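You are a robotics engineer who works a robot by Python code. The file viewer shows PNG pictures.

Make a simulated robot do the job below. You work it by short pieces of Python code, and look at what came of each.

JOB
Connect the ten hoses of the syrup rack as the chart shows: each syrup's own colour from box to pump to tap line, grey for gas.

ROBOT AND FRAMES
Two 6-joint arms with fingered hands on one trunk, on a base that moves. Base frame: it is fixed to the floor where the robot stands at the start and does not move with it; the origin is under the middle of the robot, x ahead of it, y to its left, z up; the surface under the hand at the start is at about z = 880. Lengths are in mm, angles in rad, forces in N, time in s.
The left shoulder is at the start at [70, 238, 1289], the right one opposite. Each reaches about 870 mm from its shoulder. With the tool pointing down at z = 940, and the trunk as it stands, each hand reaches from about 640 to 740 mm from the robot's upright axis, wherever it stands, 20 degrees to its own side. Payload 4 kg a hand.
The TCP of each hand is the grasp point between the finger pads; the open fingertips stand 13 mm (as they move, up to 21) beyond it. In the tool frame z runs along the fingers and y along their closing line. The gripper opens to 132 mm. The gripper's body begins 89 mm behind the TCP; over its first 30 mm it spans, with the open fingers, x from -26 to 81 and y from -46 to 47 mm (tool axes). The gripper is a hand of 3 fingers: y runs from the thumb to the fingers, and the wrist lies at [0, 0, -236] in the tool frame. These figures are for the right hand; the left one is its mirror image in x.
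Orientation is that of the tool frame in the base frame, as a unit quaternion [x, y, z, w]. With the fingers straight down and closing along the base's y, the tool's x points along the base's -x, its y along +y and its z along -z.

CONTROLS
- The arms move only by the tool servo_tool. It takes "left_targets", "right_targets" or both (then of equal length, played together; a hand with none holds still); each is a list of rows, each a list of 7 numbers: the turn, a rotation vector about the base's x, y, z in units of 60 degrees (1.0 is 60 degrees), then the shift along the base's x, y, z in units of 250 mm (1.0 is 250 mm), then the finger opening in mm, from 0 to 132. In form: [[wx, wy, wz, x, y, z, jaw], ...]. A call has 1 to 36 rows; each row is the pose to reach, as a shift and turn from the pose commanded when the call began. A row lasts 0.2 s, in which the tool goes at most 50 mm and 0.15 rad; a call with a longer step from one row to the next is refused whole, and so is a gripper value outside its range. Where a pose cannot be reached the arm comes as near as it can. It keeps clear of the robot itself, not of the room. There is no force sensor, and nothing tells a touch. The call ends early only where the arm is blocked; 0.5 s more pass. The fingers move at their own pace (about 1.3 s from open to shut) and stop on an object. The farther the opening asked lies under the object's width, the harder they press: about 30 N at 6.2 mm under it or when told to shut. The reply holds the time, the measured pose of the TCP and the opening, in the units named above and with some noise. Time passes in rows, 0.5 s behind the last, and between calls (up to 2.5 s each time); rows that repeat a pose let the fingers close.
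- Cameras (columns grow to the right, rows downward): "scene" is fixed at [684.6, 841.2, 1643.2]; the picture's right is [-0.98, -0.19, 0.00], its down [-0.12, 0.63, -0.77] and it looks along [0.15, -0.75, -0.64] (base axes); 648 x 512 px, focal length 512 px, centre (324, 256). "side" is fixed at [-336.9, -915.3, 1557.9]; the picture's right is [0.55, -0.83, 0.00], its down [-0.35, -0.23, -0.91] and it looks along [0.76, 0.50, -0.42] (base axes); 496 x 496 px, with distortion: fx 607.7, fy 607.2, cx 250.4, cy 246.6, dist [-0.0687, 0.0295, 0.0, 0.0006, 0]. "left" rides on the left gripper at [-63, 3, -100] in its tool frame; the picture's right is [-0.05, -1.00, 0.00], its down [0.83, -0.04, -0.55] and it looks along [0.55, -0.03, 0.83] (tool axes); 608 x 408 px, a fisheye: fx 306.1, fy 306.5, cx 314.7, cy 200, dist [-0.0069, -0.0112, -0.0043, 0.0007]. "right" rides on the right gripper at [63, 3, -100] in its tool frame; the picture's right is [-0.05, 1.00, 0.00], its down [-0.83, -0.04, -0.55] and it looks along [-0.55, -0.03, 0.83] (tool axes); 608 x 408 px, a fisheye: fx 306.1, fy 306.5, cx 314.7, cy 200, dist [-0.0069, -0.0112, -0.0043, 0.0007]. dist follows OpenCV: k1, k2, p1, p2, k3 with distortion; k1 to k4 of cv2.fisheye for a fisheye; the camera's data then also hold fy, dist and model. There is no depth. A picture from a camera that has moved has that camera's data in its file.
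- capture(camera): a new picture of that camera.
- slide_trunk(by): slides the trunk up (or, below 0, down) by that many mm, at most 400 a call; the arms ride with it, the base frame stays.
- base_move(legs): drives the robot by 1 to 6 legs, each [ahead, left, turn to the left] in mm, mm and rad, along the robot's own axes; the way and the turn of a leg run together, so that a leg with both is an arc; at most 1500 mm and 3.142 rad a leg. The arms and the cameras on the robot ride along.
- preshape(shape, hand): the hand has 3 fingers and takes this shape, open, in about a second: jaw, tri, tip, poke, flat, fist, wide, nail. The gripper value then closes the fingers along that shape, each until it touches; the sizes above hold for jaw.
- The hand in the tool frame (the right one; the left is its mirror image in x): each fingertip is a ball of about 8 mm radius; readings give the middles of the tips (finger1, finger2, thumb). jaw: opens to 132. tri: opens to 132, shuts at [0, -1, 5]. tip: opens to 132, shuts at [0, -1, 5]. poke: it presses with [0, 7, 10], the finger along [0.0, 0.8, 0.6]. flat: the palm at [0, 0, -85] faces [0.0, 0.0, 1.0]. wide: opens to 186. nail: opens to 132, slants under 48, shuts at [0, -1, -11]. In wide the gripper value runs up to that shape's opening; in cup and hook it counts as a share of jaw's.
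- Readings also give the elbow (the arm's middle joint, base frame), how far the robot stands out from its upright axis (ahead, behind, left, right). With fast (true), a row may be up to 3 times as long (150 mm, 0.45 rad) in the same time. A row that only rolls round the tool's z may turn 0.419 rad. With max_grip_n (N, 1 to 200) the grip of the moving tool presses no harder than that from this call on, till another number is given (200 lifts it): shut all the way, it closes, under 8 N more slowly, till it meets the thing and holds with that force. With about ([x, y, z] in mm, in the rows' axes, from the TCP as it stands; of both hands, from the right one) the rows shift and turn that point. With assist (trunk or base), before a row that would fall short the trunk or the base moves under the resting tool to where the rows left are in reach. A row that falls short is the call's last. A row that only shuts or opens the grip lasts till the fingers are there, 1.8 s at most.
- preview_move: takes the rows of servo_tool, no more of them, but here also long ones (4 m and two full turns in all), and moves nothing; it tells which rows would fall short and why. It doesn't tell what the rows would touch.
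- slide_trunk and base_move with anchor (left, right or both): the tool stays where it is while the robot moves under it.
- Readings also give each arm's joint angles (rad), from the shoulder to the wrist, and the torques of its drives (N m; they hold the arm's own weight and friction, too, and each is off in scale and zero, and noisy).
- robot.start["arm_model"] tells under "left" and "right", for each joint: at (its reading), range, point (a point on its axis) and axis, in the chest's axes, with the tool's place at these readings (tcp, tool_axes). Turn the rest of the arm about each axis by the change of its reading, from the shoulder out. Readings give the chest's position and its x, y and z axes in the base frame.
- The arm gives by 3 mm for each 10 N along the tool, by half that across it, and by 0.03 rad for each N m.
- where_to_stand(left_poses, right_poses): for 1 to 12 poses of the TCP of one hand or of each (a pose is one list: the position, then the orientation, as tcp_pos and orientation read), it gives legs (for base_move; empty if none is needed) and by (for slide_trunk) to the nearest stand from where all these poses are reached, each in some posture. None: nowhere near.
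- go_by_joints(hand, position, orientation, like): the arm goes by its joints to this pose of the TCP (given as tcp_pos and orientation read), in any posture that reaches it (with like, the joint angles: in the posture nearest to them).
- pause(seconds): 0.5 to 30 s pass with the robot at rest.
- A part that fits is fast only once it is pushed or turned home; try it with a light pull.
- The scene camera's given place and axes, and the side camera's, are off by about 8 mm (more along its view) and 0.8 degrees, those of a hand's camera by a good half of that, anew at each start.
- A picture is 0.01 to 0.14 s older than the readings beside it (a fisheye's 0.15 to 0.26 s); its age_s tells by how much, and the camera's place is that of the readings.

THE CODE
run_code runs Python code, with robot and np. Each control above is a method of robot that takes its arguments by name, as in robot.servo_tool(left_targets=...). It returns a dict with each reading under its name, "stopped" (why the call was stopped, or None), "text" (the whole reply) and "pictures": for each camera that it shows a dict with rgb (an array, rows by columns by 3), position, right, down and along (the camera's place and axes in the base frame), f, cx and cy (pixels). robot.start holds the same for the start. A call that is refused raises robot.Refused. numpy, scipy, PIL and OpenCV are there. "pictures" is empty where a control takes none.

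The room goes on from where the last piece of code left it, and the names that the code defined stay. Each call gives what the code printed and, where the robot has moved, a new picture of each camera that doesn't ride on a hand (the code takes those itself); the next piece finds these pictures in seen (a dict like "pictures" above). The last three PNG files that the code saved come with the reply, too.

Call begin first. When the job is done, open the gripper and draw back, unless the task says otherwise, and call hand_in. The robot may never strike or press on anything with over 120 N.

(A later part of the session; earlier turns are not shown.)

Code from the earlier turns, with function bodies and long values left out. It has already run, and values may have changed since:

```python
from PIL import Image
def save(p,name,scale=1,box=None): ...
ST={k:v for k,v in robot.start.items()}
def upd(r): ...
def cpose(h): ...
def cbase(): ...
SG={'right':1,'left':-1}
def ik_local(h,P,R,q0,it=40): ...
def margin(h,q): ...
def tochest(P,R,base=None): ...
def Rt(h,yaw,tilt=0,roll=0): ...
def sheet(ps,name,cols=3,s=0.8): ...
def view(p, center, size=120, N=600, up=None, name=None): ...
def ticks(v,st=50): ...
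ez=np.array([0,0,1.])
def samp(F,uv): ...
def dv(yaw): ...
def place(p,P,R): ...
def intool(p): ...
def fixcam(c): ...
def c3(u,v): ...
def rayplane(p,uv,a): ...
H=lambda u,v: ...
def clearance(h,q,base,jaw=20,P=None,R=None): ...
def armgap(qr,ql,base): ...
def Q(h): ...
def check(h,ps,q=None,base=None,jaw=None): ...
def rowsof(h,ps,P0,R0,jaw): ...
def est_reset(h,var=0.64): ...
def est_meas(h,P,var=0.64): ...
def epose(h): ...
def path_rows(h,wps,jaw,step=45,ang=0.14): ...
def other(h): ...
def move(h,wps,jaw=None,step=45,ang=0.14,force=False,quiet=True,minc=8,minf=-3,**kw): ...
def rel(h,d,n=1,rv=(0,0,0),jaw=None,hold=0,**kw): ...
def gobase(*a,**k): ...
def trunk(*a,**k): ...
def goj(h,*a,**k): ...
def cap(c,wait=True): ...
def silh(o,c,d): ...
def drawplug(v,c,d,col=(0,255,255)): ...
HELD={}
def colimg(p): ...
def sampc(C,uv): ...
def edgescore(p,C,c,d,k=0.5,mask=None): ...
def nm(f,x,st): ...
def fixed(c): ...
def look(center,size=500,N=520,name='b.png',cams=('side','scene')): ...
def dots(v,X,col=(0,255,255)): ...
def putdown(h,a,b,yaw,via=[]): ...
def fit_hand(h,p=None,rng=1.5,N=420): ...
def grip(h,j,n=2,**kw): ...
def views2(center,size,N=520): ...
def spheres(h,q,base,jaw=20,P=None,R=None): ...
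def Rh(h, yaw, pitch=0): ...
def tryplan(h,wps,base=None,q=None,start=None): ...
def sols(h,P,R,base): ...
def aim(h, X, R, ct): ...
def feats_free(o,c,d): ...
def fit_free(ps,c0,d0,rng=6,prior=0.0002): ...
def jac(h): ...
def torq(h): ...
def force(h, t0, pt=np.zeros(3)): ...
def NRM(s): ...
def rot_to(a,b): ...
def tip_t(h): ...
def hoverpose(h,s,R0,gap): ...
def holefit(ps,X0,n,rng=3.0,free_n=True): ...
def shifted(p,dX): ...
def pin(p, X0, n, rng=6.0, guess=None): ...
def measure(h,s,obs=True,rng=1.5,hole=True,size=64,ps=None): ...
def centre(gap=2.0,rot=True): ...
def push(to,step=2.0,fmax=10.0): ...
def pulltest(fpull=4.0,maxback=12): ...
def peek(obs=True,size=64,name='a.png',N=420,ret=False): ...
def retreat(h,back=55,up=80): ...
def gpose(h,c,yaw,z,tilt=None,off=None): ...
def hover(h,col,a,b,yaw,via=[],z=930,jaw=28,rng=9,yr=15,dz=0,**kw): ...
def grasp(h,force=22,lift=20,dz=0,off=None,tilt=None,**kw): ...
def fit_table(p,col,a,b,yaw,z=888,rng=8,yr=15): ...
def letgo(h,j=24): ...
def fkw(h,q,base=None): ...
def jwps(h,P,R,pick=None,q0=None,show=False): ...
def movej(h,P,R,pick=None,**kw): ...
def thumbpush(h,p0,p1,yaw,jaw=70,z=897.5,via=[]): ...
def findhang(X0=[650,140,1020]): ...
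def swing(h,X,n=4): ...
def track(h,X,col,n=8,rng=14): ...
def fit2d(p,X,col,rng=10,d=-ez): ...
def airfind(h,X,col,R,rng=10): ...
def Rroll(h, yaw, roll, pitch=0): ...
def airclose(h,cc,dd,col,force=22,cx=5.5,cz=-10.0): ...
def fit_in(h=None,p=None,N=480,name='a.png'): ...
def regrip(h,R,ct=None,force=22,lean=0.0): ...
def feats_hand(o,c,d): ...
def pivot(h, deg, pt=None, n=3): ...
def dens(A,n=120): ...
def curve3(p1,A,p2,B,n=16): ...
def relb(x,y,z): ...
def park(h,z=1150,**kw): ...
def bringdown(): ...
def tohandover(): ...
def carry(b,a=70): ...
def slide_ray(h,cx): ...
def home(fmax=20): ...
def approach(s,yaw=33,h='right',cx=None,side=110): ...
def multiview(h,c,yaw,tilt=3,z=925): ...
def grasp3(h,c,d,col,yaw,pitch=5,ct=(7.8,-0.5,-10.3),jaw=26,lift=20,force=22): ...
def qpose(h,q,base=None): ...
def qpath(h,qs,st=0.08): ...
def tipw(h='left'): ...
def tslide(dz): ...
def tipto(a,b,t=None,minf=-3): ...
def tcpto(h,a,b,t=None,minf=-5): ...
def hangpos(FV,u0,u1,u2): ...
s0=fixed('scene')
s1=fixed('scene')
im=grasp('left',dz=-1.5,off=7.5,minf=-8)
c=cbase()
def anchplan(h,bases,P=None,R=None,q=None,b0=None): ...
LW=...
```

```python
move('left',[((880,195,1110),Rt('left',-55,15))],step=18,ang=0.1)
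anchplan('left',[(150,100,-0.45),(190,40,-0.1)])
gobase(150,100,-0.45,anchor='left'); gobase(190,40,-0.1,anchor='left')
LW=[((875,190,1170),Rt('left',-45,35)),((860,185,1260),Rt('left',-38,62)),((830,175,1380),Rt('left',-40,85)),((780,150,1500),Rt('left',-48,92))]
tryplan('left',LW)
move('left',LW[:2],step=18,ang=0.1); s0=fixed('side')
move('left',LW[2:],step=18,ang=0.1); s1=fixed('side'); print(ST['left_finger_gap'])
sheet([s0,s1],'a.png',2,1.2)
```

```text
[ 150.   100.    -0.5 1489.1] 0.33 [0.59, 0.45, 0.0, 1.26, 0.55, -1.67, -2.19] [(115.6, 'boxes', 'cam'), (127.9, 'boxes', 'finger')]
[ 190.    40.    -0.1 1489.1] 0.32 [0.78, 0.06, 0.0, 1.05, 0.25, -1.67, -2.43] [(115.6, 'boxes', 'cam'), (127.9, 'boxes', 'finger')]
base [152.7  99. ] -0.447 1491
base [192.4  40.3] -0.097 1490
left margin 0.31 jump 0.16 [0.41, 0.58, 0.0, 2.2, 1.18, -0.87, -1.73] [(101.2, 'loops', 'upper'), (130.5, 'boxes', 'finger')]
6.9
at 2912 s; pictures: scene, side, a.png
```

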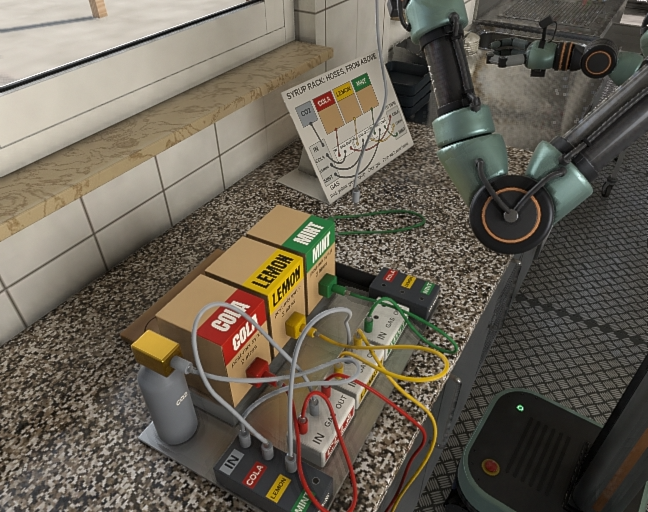

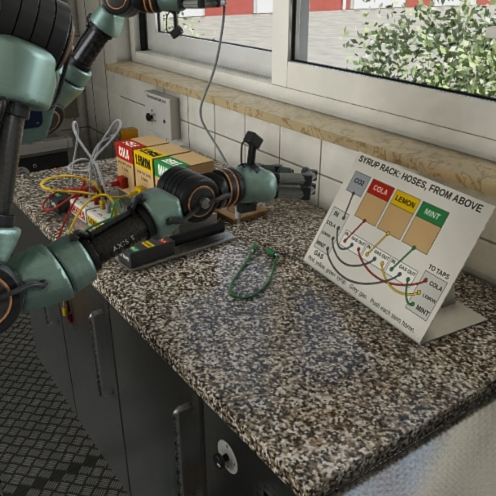

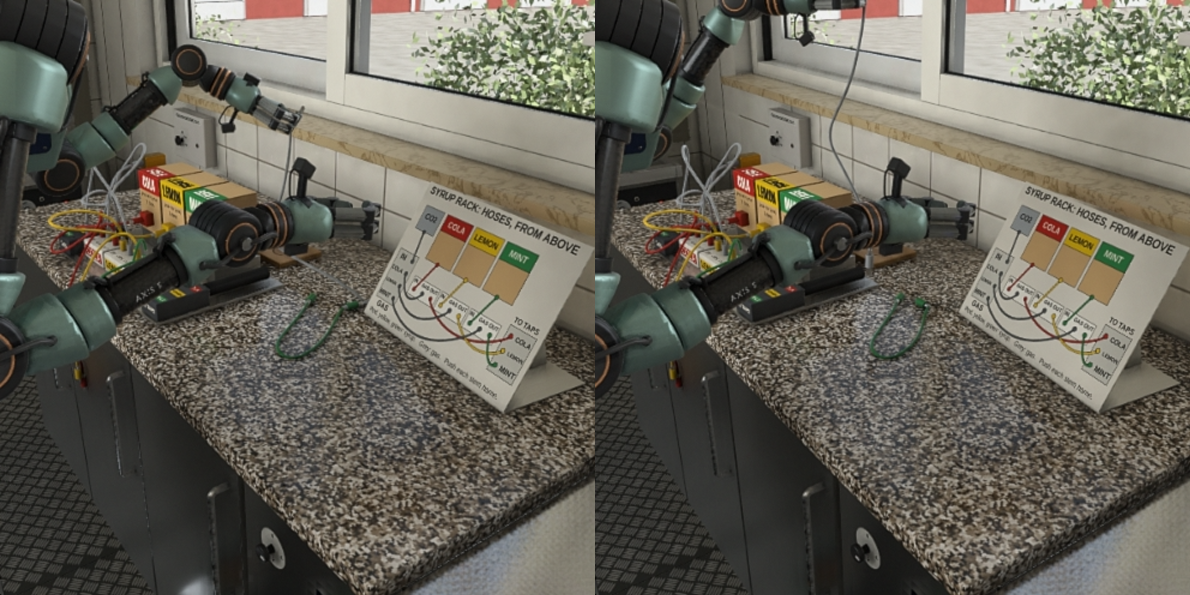

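```python
v=fit_hand('left'); save(v,'b.png')
gobase(110,50,0)
move('left',[((650,60,1530),Rt('left',-70,92))],step=10,ang=0.04)
movej('right',np.array([560,-60,1040.]),Rh('right',55,5),pick=lambda q:q[5]<0,jaw=30)
upd(robot.pause(seconds=28)); print(ST['left_finger_gap'])
def findhang2(h,X0):
    p=cap(h); vs=[ticks(view(q,np.array(X0,float),260,420,up=ez)) for q in(p,fixed('side'),fixed('scene'))]; sheet(vs,'a.png',3,1); return vs
FV=findhang2('right',[650,60,1030])
```

```text
left held c [ 6.8 -1.3 -9. ] yaw -2.9 pitch 6.1 shift [-1.1 -0.3 -0.2 -2.3] score 0.3 y [9.2, 11.1, -14.0]
base [106.4  48.8] 0.0 1488
6.9
at 2961 s; pictures: scene, side, b.png, a.png
```

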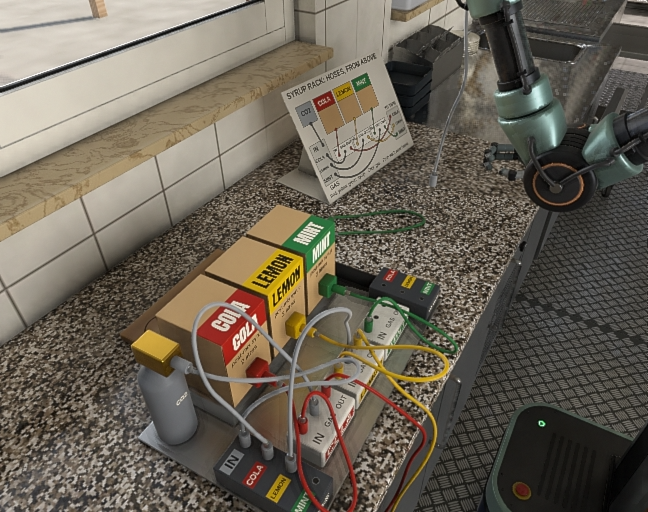

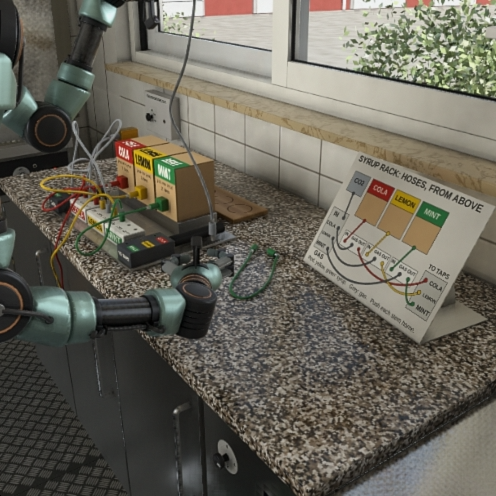

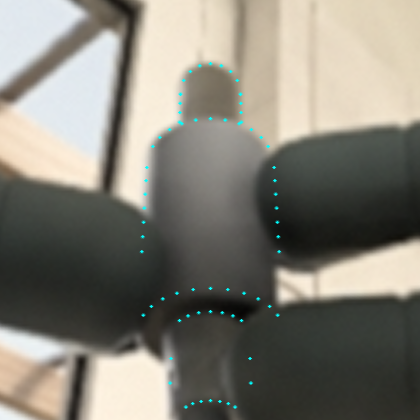

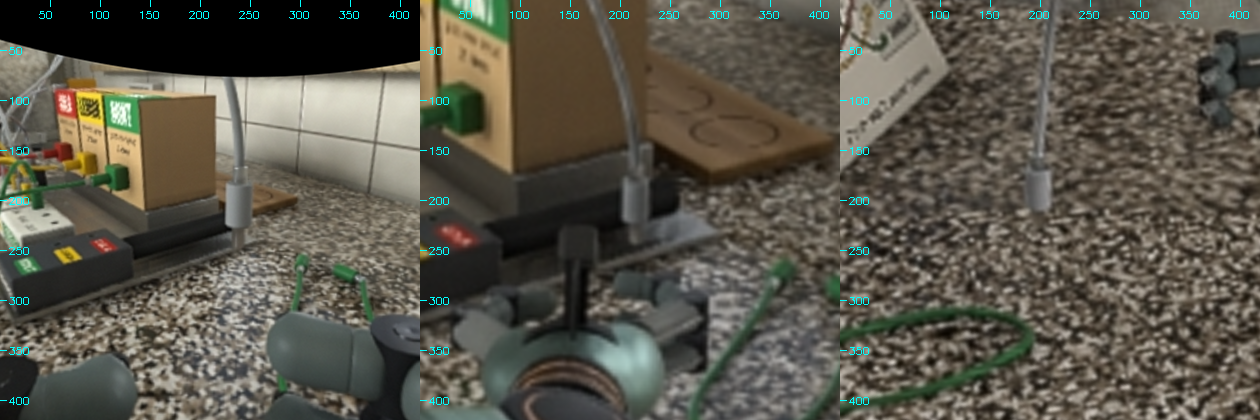

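```python
X=hangpos(FV,(238,205),(216,199),(199,191))
cc,dd=airfind('right',X,'e',Rh('right',55,5))
```

```text
[ 661.6   48.  1036. ] [ 661.8   47.2 1034.5]
X [ 659.7   46.1 1035.8] [[-0.2, -1.2], [-0.1, 0.9], [-0.8, 0.5], [1.3, -1.2], [-0.4, 1.2]] in tool [-5.9 -0.  -5.7]
at 2973 s; pictures: scene, side, a.png
```

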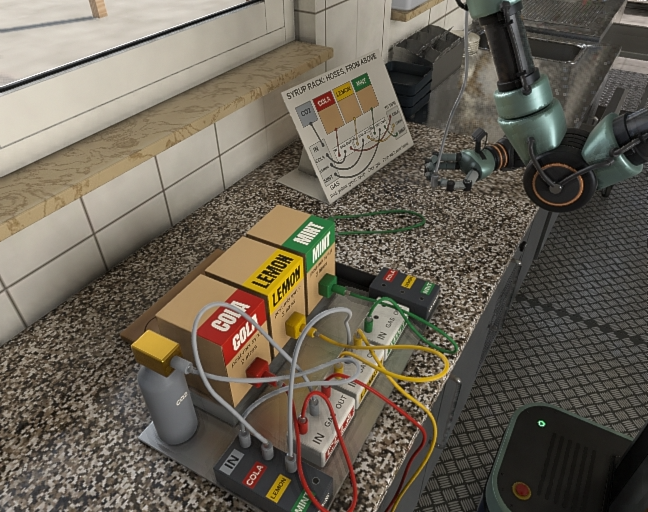

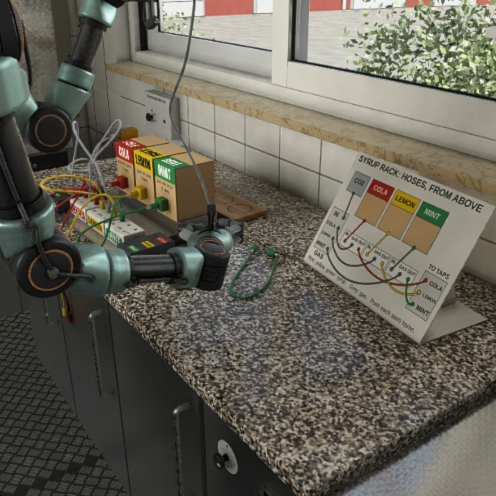

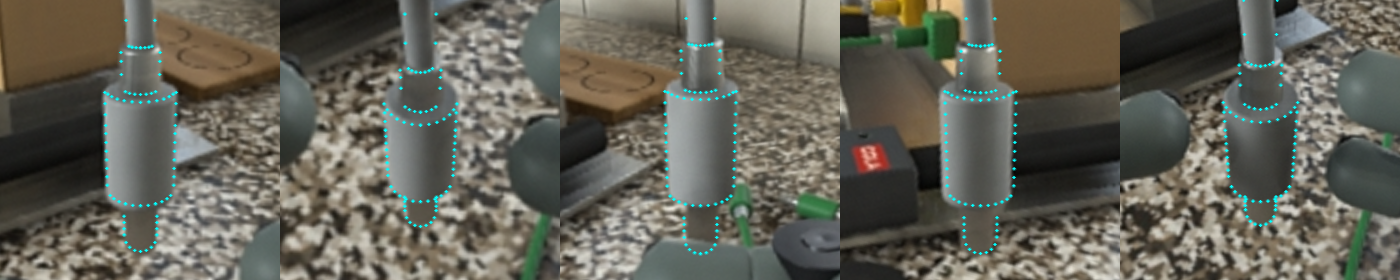

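```python
airclose('right',cc,dd,'e',cx=7.8,cz=-10.5); print(ST['right_finger_gap'])
if ST['right_finger_gap']>5:
    move('right',[((600,-30,1100),Rh('right',50,5))],step=20,ang=0.1)
    move('left',[((640,140,1400),Rroll('left',-55,-150)),((630,200,1280),Rroll('left',-40,-90,10)),((610,190,1170),Rroll('left',-38,-40,10)),((590,170,1130),Rh('left',-40,5))],step=25,ang=0.1)
    sheet(views2((620,70,1200),560,520),'a.png',2,1); sheet([fit_hand('left'),fit_hand('right')],'c.png',2,1)
print(ST['left_finger_gap'],ST['right_finger_gap'])
```

```text
right held c [ -7.2  -1.2 -10. ] yaw -5.1 pitch 9.7 shift [-0.5  0.5 -5.3 -4.7] score 0.32 y [11.4, 12.9, -14.7]
right held c [-9.  -1.2 -9.3] yaw -4.9 pitch 11.5 shift [ 1.9  0.2  0.2 -1.8] score 0.32 y [9.8, 12.0, -14.1]
9.1
left held c [ 6.5 -1.7 -9.3] yaw -2.3 pitch 3.9 shift [-0.3  0.5 -0.6  2.2] score 0.25 y [9.2, 11.1, -14.0]
right held c [-9.2 -1.1 -9.3] yaw -4.6 pitch 11.3 shift [0.2 0.  0.3 0.2] score 0.29 y [9.8, 12.0, -14.1]
6.7 9.0
at 2990 s; pictures: scene, side, b.png, a.png, c.png
```

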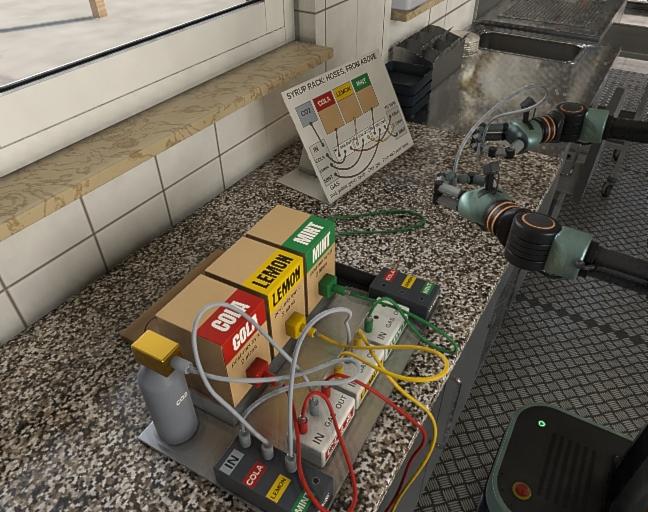

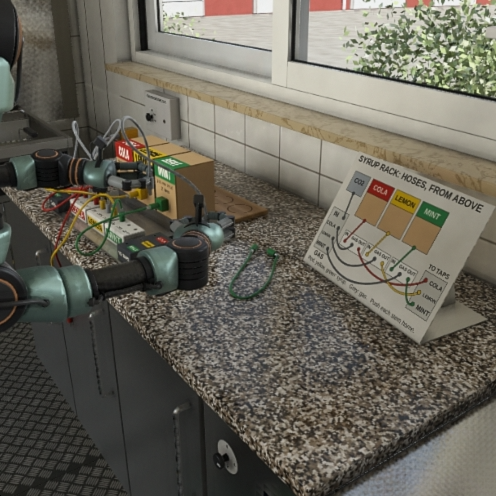

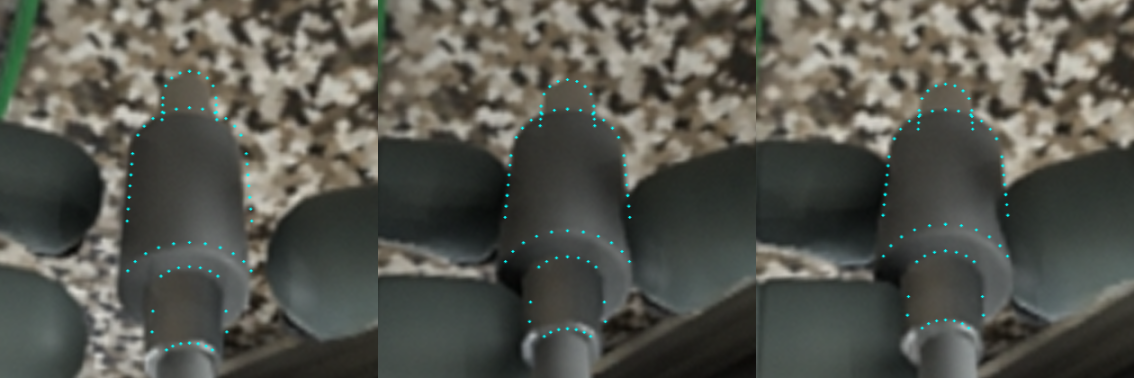

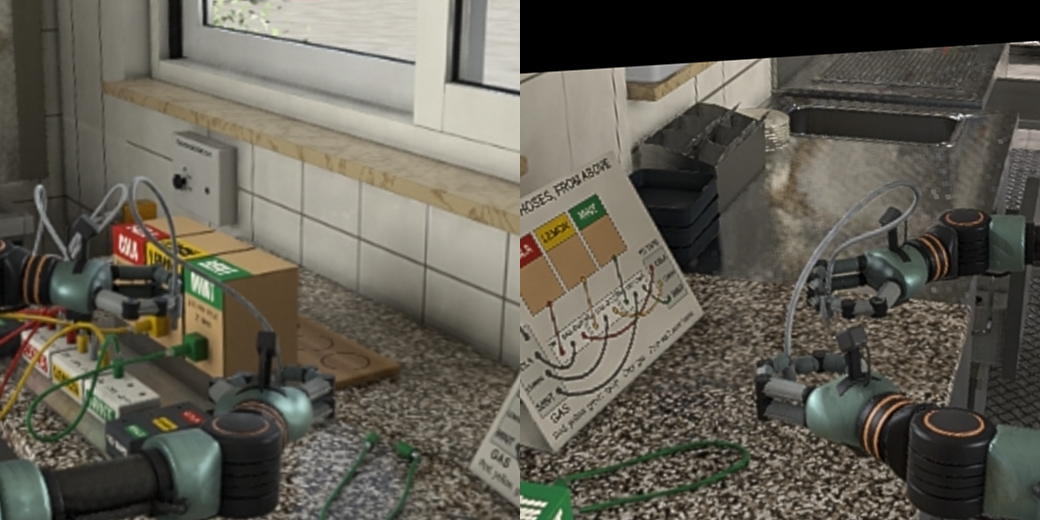

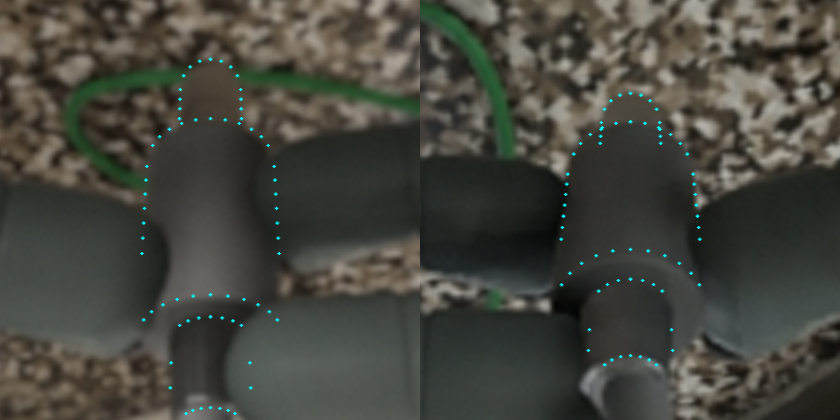

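```python
move('right',[((610,-90,1170),Rroll('right',38,40,10)),((630,-100,1280),Rroll('right',40,90,10)),((640,-40,1400),Rroll('right',55,150)),((650,40,1530),Rt('right',70,92))],step=22,ang=0.1)
RL=Rh('left',-55,5)
move('left',[(aim('left',np.array([650,45,1042.]),RL,[7,0,-10]),RL)],step=15)
grip('left',0,max_grip_n=4); grip('left',60,4); HELD.pop('left')
upd(robot.pause(seconds=3)); pa=cap('left')
P,R=epose('left'); move('left',[(P-90*R[:,2],R)],step=12); upd(robot.pause(seconds=20)); pb=cap('left'); sheet([pa,pb],'b.png',2,1)
FV=findhang2('left',[650,45,1030])
```

```text
at 3030 s; pictures: scene, side, b.png, a.png
```

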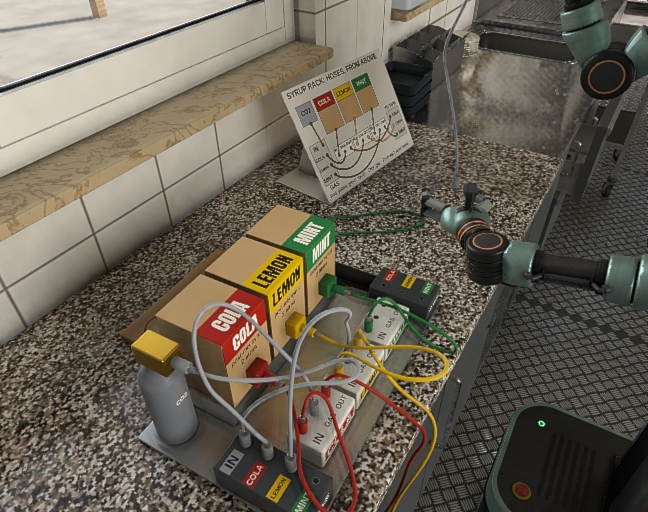

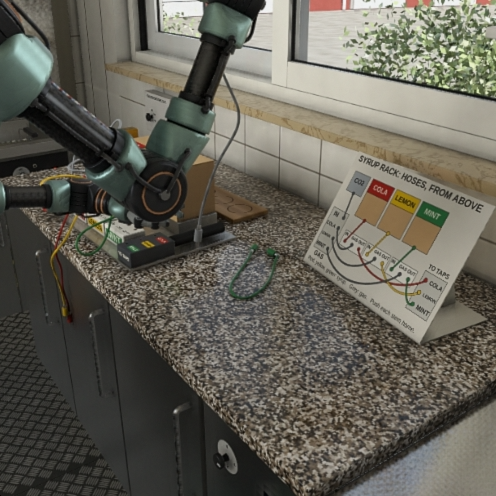

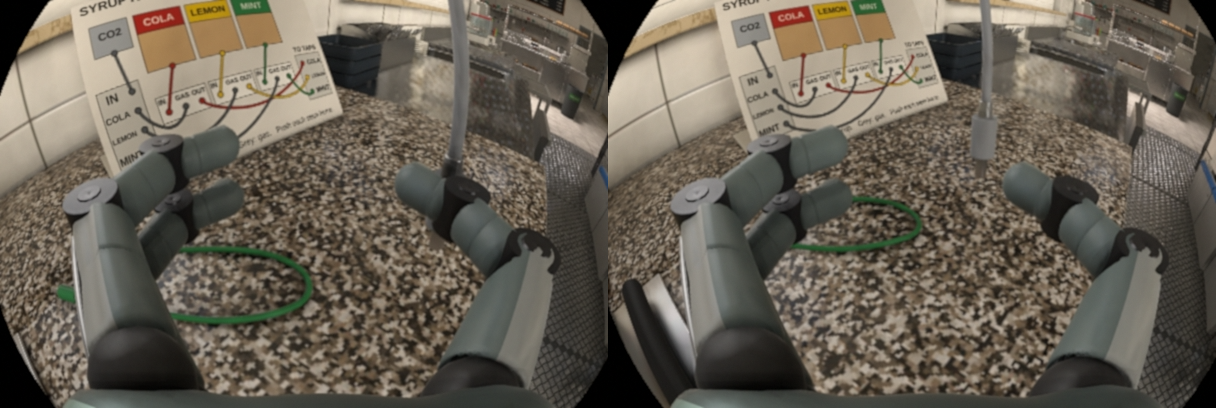

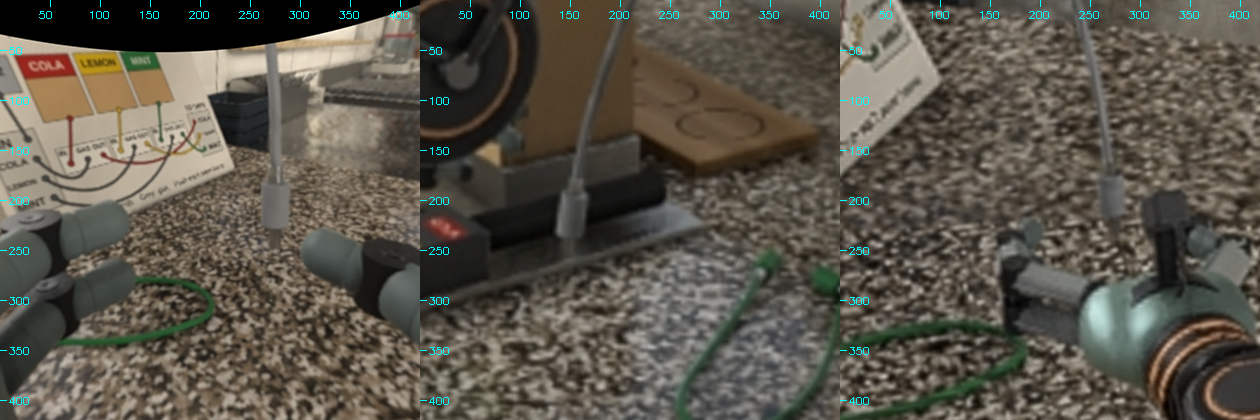

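```python
X=hangpos(FV,(276,205),(152,214),(272,196)); grip('left',30,3)
cc,dd=airfind('left',X,'e',Rh('left',-55,5))
```

```text
[ 614.9   30.6 1038.4] [ 613.3   30.4 1037.7]
X [ 614.    29.3 1038.1] [[1.5, 0.4], [0.1, -0.4], [-1.0, 0.6], [0.0, -0.3], [-0.8, -0.4]] in tool [ 6.2 -0.5 -6.7]
at 3044 s; pictures: scene, side, a.png
```

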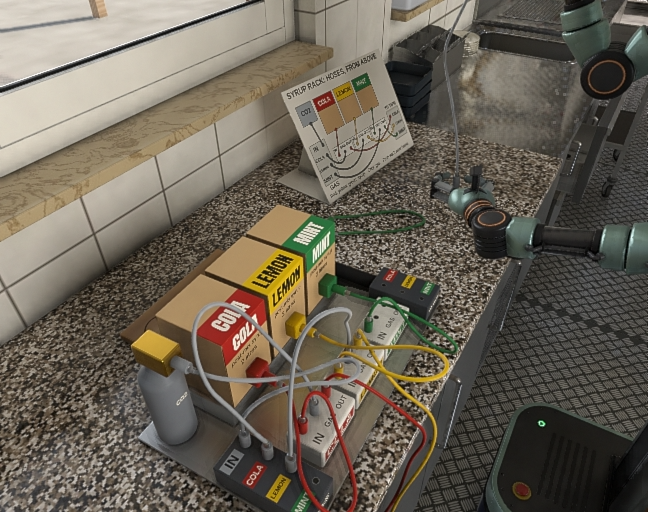

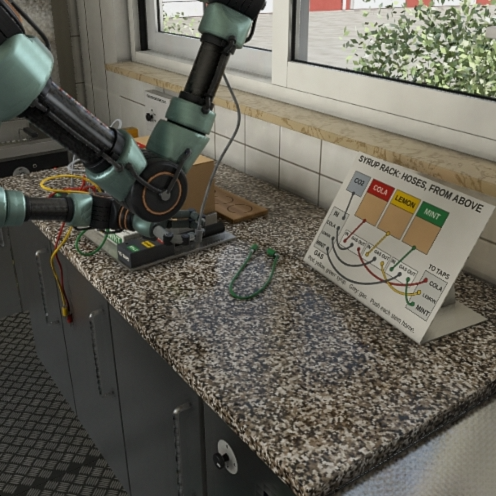

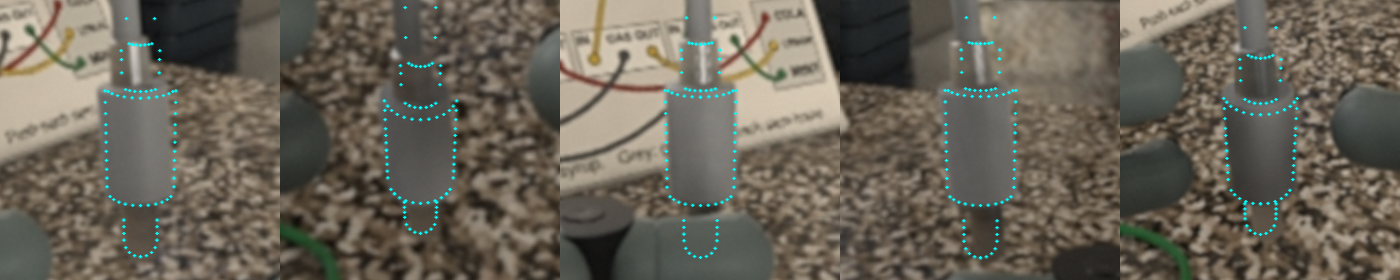

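```python
airclose('left',cc,dd,'e',cx=8.0,cz=-10.7); print(ST['left_finger_gap'])
if ST['left_finger_gap']>5:
    move('left',[((580,130,1100),Rh('left',-50,5))],step=20,ang=0.1)
    move('right',[((640,-40,1400),Rroll('right',55,150)),((630,-100,1280),Rroll('right',40,90,10)),((610,-90,1170),Rroll('right',38,40,10)),((590,-90,1130),Rh('right',35,5))],step=25,ang=0.1)
    sheet(views2((620,30,1200),560,520),'a.png',2,1); sheet([fit_hand('left'),fit_hand('right')],'c.png',2,1)
print(ST['left_finger_gap'],ST['right_finger_gap'])
```

```text
left held c [  5.5  -1.3 -11.3] yaw -4.9 pitch 1.4 shift [-2.6 -0.1  5.   3.6] score 0.23 y [11.5, 12.1, -14.7]
left held c [  6.2  -0.7 -11.7] yaw -1.8 pitch -3.1 shift [ 0.7 -0.3 -3.2  4.5] score 0.23 y [8.7, 13.2, -14.1]
6.3
left held c [  6.8  -1.  -12.4] yaw -0.6 pitch -7.9 shift [ 0.7  0.4 -1.2  4.8] score 0.26 y [8.7, 13.2, -14.1]
right held c [-9.9 -3.  -9. ] yaw -10.2 pitch 12.4 shift [ 0.9 -0.8 -5.6 -1.2] score 0.27 y [8.9, 12.0, -14.1]
6.3 8.6
at 3062 s; pictures: scene, side, b.png, a.png, c.png
```

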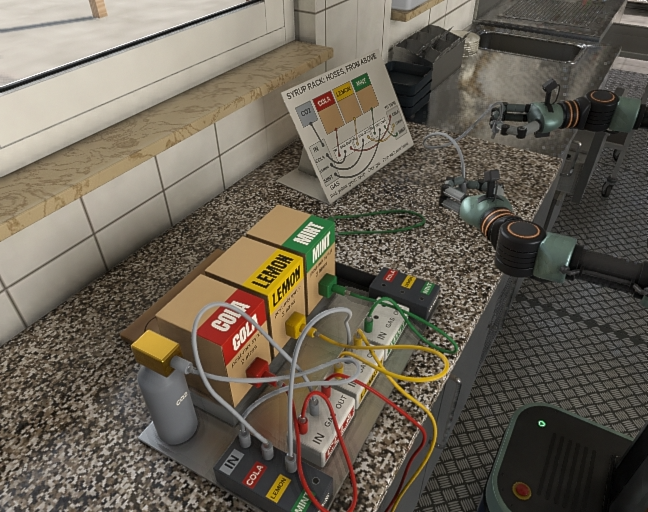

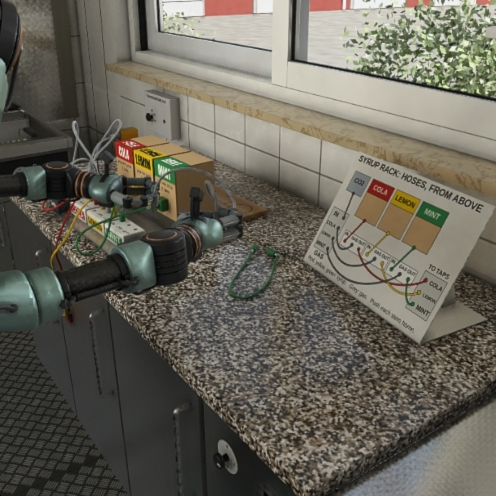

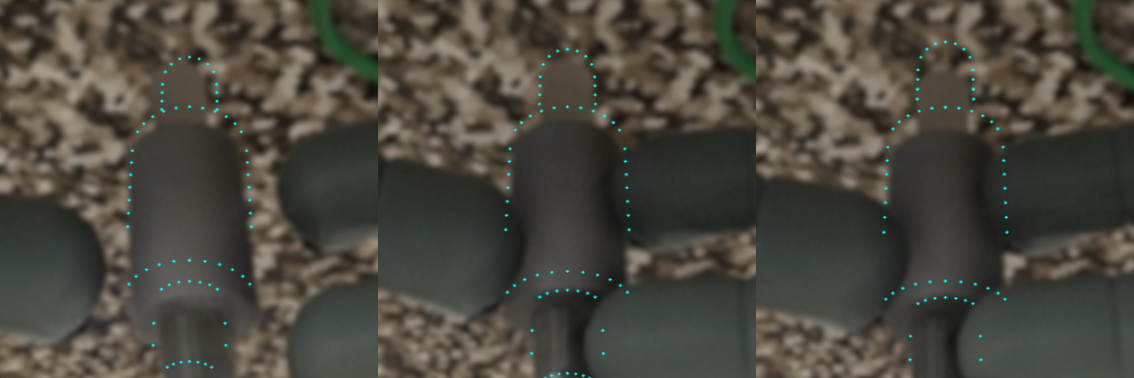

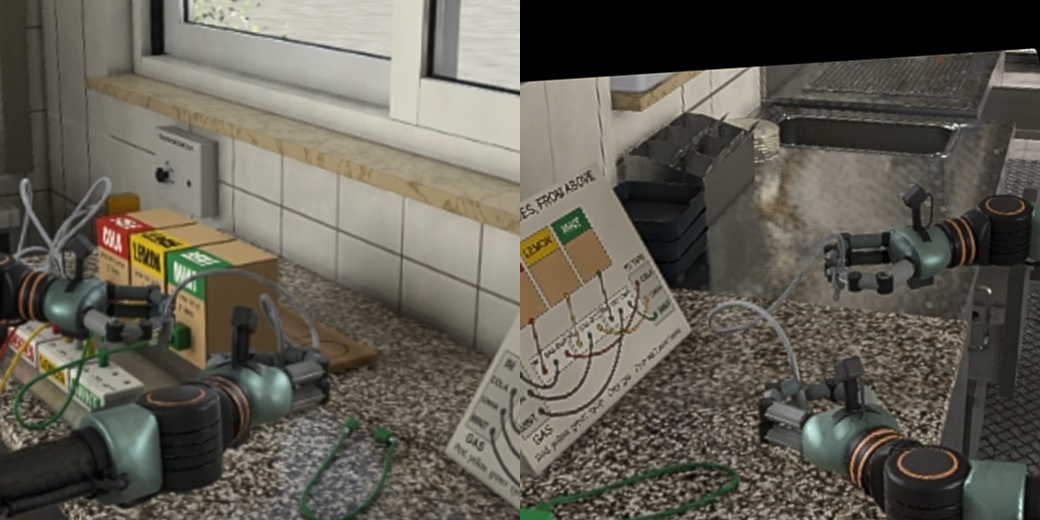

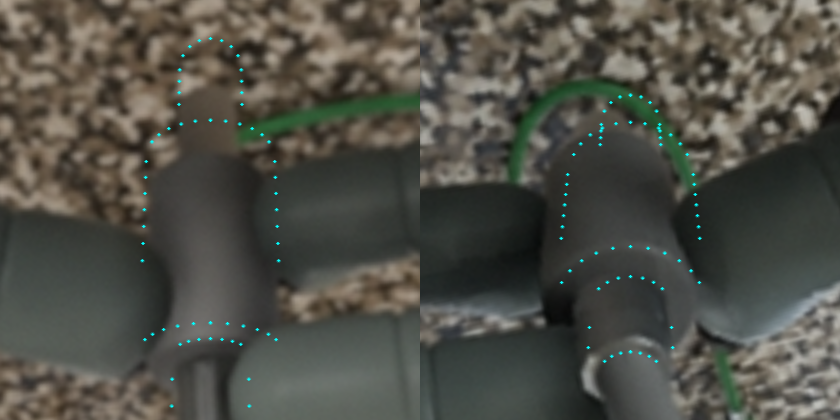

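```python
move('right',[((610,-90,1170),Rroll('right',38,40,10)),((630,-100,1280),Rroll('right',40,90,10)),((640,-40,1400),Rroll('right',55,150)),((650,40,1530),Rt('right',70,92))],step=22,ang=0.1)
RL=Rh('left',-55,5); print(ST['left_finger_gap'],ST['right_finger_gap'])
move('left',[(aim('left',np.array([616,31,1040.]),RL,[7,0,-8]),RL)],step=15)
grip('left',0,max_grip_n=4); grip('left',60,4); HELD.pop('left')
upd(robot.pause(seconds=3)); pa=cap('left')
P,R=epose('left'); move('left',[(P-90*R[:,2],R)],step=12); grip('left',30,3); upd(robot.pause(seconds=30)); upd(robot.pause(seconds=20)); pb=cap('left'); sheet([pa,pb],'b.png',2,1)
FV=findhang2('left',[620,30,1030])
```

```text
6.3 8.5
at 3134 s; pictures: scene, side, b.png, a.png
```

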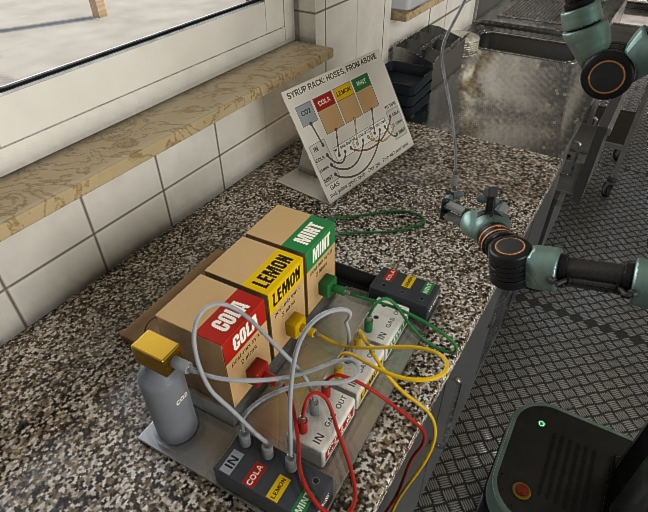

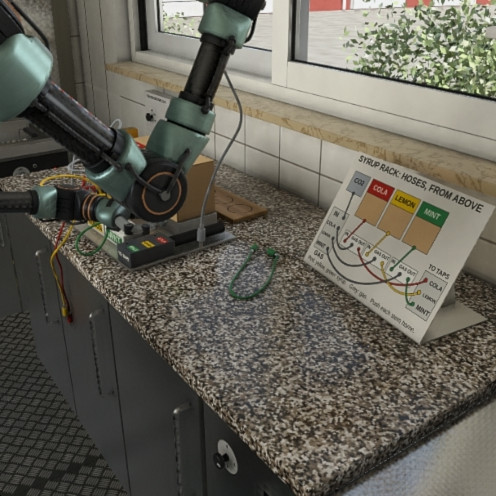

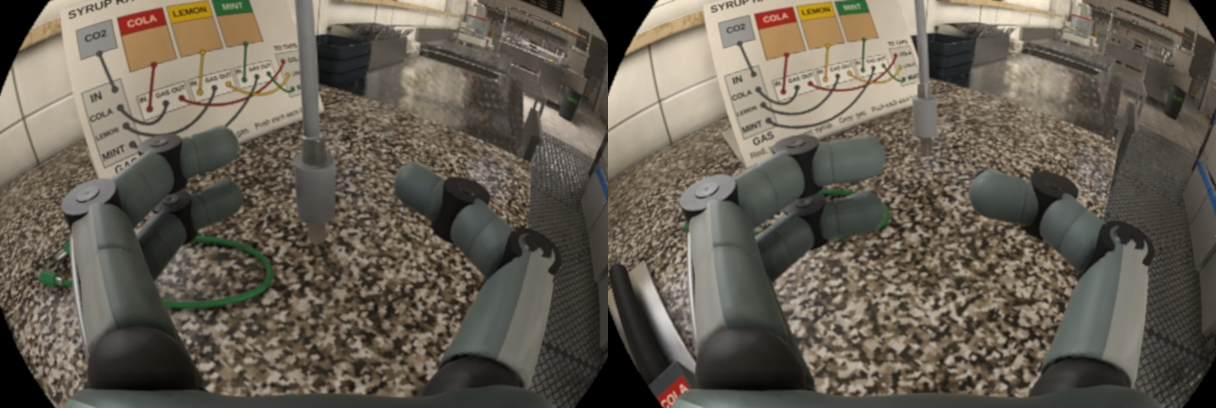

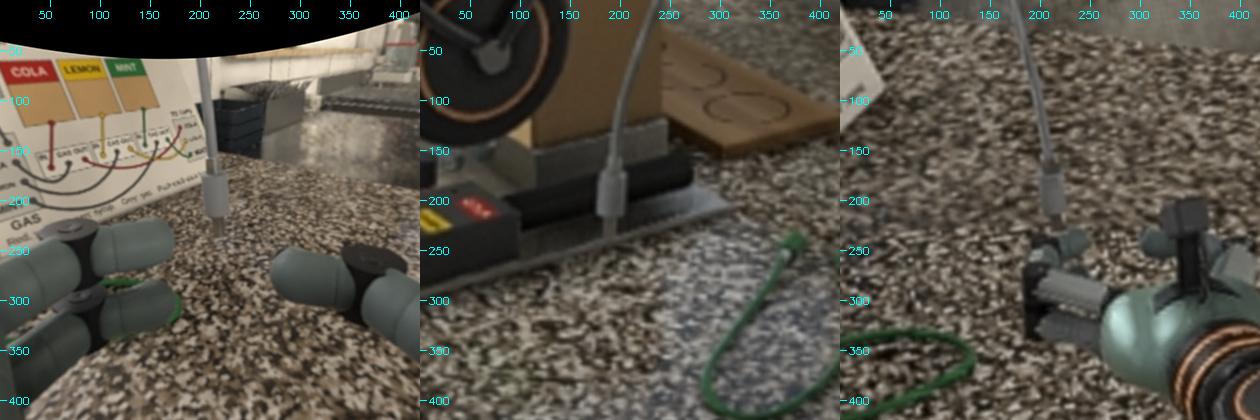

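```python
X=hangpos(FV,(216,194),(192,192),(212,194))
cc,dd=airfind('left',X,'e',Rh('left',-55,5))
def airpos(h,cc,dd,col,cx=8.0,cz=-10.7,jaw=22):
    P,R_=epose(h); dt=cc-np.array([-cx*SG[h],-1,cz]); rel(h,R_@dt); HELD[h]=(cc-dt,dd,col); grip(h,jaw,3); return airlook(h)
def airlook(h):
    vs=[]
    for i in range(3):
        v0=view(intool(cap(h)),HELD[h][0],60,420,up=HELD[h][1]); dots(v0,feats_hand(v0['position'],HELD[h][0],HELD[h][1])[0]); vs.append(ticks(v0))
    sheet(vs,'b.png',3,1); return vs
vs=airpos('left',cc,dd,'e')
```

```text
[ 620.3   27.  1040.4] [ 618.3   26.  1039.8]
Traceback (most recent call last):
  File "code317", line 2, in <module>
    cc,dd=airfind('left',X,'e',Rh('left',-55,5))
          ~~~~~~~^^^^^^^^^^^^^^^^^^^^^^^^^^^^^^^
  File "code93", line 13, in airfind
    move(h,[(aim(h,X,R,ctt),R)],step=20 if k<4 else 10); p=cap(h); uv,sc=fit2d(p,X,col,rng if k<2 else 3.75 if k<4 else 2.5); obs.append((p,uv))
    ~~~~^^^^^^^^^^^^^^^^^^^^^^^^^^^^^^^^^^^^^^^^^^^^^^^
  File "code28", line 34, in move
    if 'every row is in reach' not in r: raise Exception(r['text'][:420])
                                         ^^^^^^^^^^^^^^^^^^^^^^^^^^^^^^^^
Exception: left hand would fall short: row 3 (row 3: the arm would meet the robot's body; short by 6.0 mm and 0.0 rad; the last pose is in reach with the trunk moved by -650.0 mm; with assist the robot looks for a place from which the rows are in reach)
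left fingertips at the last pose, as now bent (base frame): [[612.0, -180.0, 1058.0], [612.0, -178.0, 1034.0], [566.0, -190.0, 1046.0]]
at 3142 s; pictures: scene, side
```

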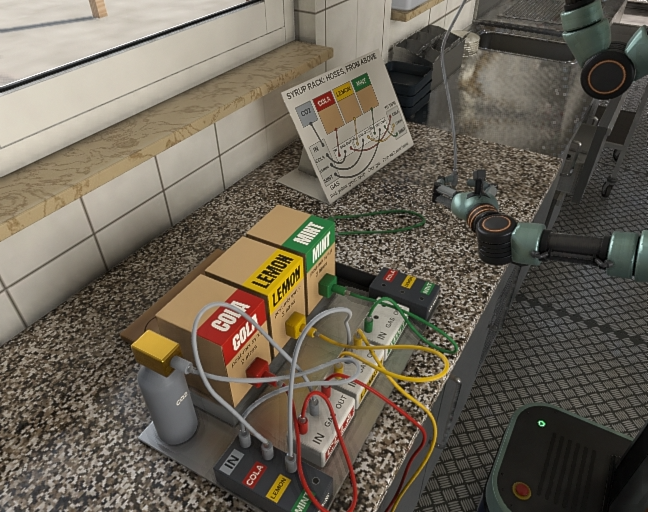

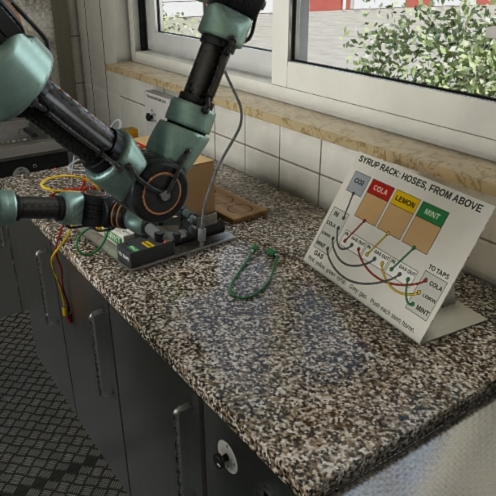

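```python
RL=Rh('left',-72,5)
move('left',[(aim('left',X,RL,[-12,0,60]),RL)],step=20)
cc,dd=airfind('left',X,'e',RL)
def airpos(h,cc,dd,col,cx=8.0,cz=-10.7,jaw=22):
    P,R_=epose(h); dt=cc-np.array([-cx*SG[h],-1,cz]); r=rel(h,R_@dt); print('short' in r['text'],cpose(h)[0]-P,R_@dt); HELD[h]=(cc-dt,dd,col); grip(h,jaw,3); return airlook(h)
def airlook(h):
    vs=[]
    for i in range(3):
        v0=view(intool(cap(h)),HELD[h][0],60,420,up=HELD[h][1]); dots(v0,feats_hand(v0['position'],HELD[h][0],HELD[h][1])[0]); vs.append(ticks(v0))
    sheet(vs,'b.png',3,1); return vs
vs=airpos('left',cc,dd,'e')
```

```text
X [ 619.    26.6 1040.4] [[-1.2, -1.4], [-0.6, 1.0], [0.8, 0.5], [0.0, 0.3], [1.4, -0.5]] in tool [ 6.1  0.4 -7.5]
False [ 1.2 -3.3  1.7] [ 2.4 -2.8  1.6]
at 3157 s; pictures: scene, side, a.png, b.png
```

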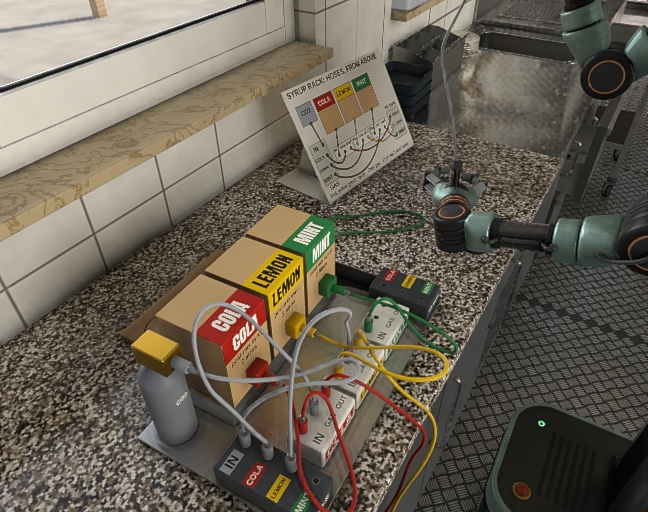

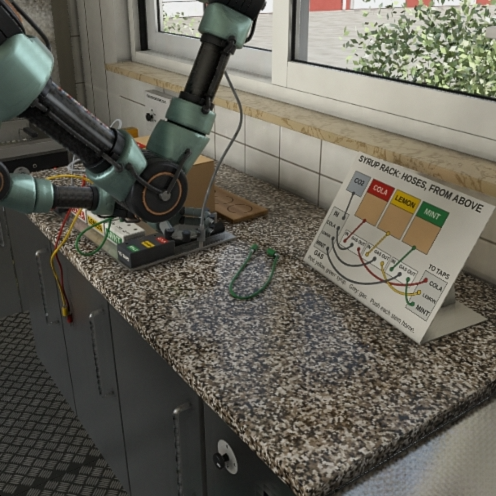

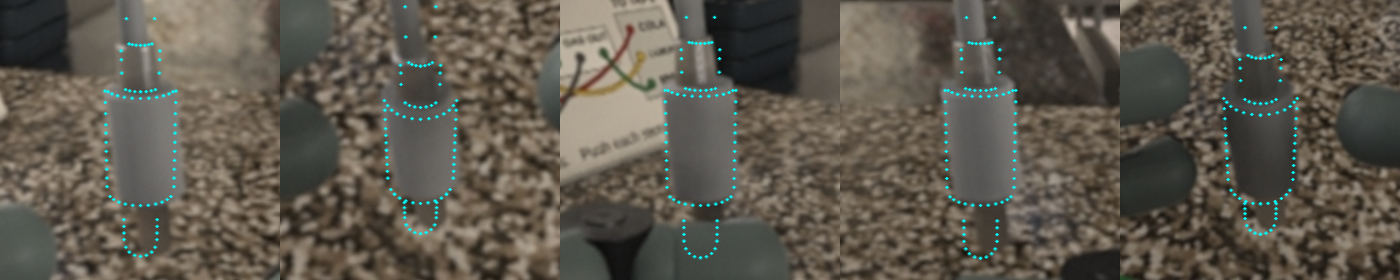

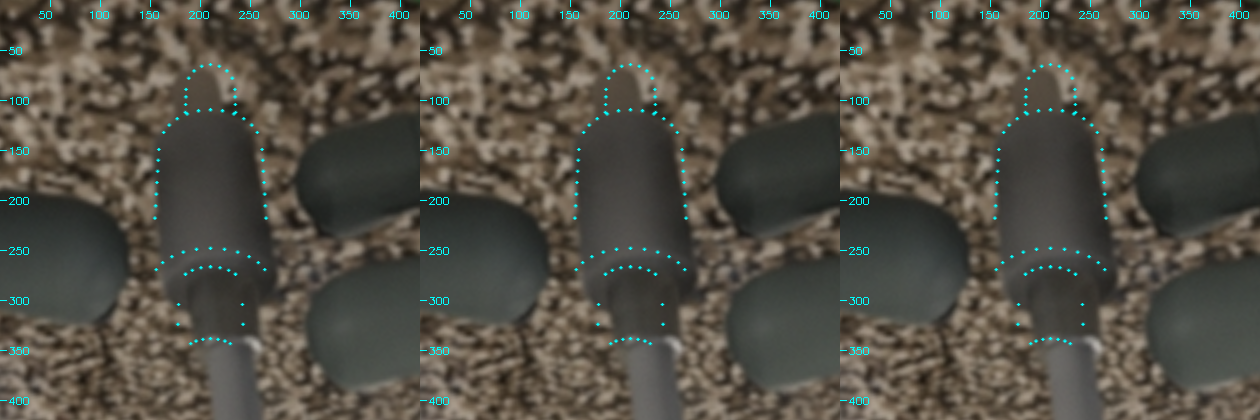

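```python
grip('left',0,max_grip_n=5); v1=fit_hand('left',rng=2); print(ST['left_finger_gap']); grip('left',0,max_grip_n=22); v2=fit_hand('left',rng=1); print(ST['left_finger_gap'])
v3=fit_hand('right'); sheet([v1,v2,v3],'a.png',3,1); print(ST['right_finger_gap'])
```

```text
left held c [  7.6  -2.  -10.5] yaw -3.4 pitch 6.8 shift [-0.4  0.5  3.9 -1.8] score 0.26 y [9.9, 12.2, -16.3]
8.3
left held c [  7.9  -1.7 -10.4] yaw -3.2 pitch 7.1 shift [ 0.2 -0.3 -0.2 -0.3] score 0.26 y [10.5, 11.6, -13.9]
7.5
right held c [-11.3  -0.9  -7.8] yaw -5.3 pitch 16.9 shift [ 1.3  1.3  4.9 -4.4] score 0.31 y [8.9, 12.0, -14.1]
8.5
at 3161 s; pictures: scene, side, a.png
```

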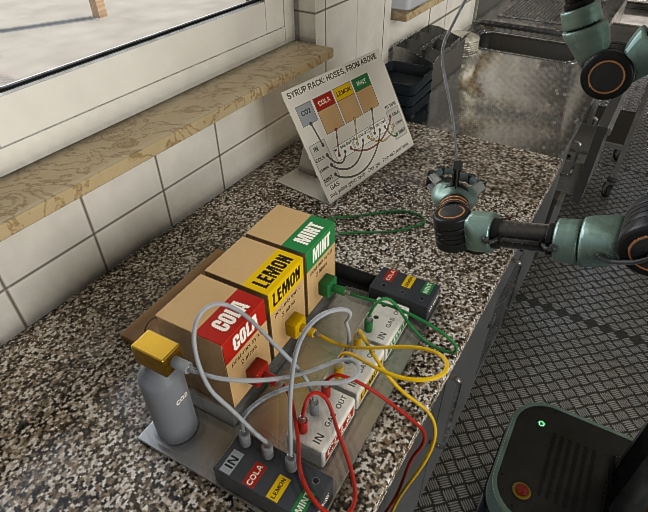

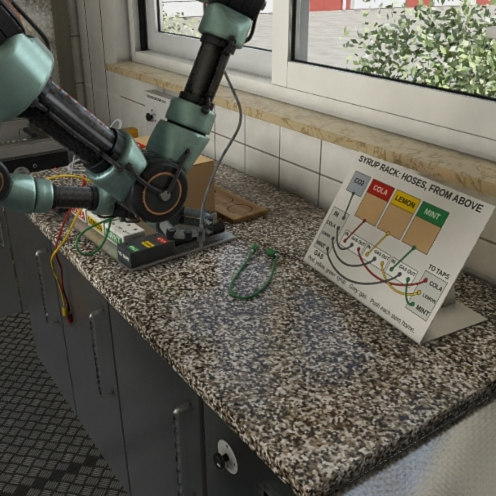

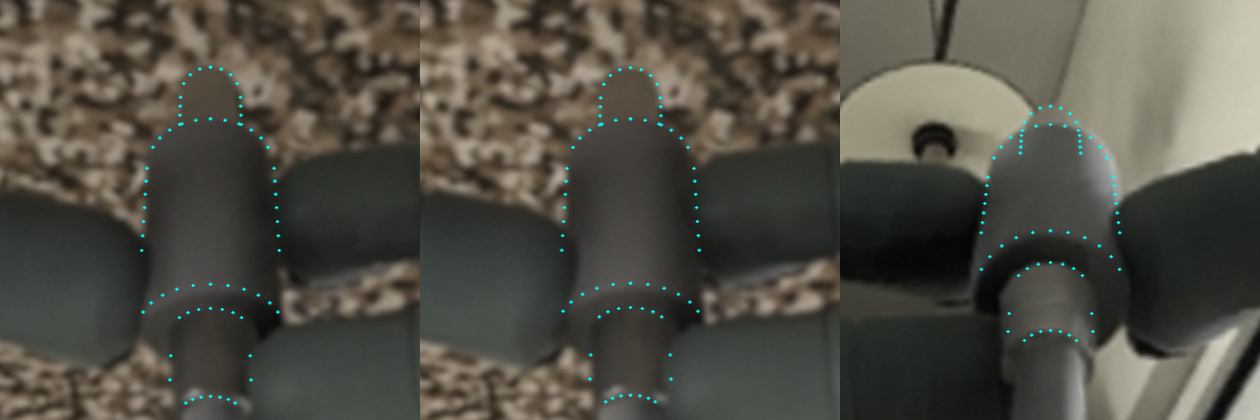

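```python
move('left',[((590,150,1110),Rh('left',-50,5))],step=20,ang=0.1)
move('right',[((640,-40,1400),Rroll('right',55,150)),((630,-100,1280),Rroll('right',40,90,10)),((610,-90,1170),Rroll('right',38,40,10)),((600,-60,1130),Rh('right',45,5))],step=25,ang=0.1)
move('left',[((610,190,1170),Rroll('left',-38,-40,10)),((630,200,1280),Rroll('left',-40,-90,10)),((640,140,1400),Rroll('left',-55,-150)),((650,50,1530),Rt('left',-70,92))],step=22,ang=0.1)
RR=Rh('right',65,5); print(ST['left_finger_gap'],ST['right_finger_gap'])
move('right',[(aim('right',np.array([650,45,1042.]),RR,[-8,0,-8]),RR)],step=15)
grip('right',0,max_grip_n=4); grip('right',70,4); HELD.pop('right')
upd(robot.pause(seconds=3)); pa=cap('right')
P,R=epose('right'); move('right',[(P-90*R[:,2],R)],step=12); grip('right',30,3); upd(robot.pause(seconds=30)); upd(robot.pause(seconds=10)); pb=cap('right'); sheet([pa,pb],'b.png',2,1)
FV=findhang2('right',[650,45,1030])
```

```text
7.4 7.0
at 3237 s; pictures: scene, side, b.png, a.png
```

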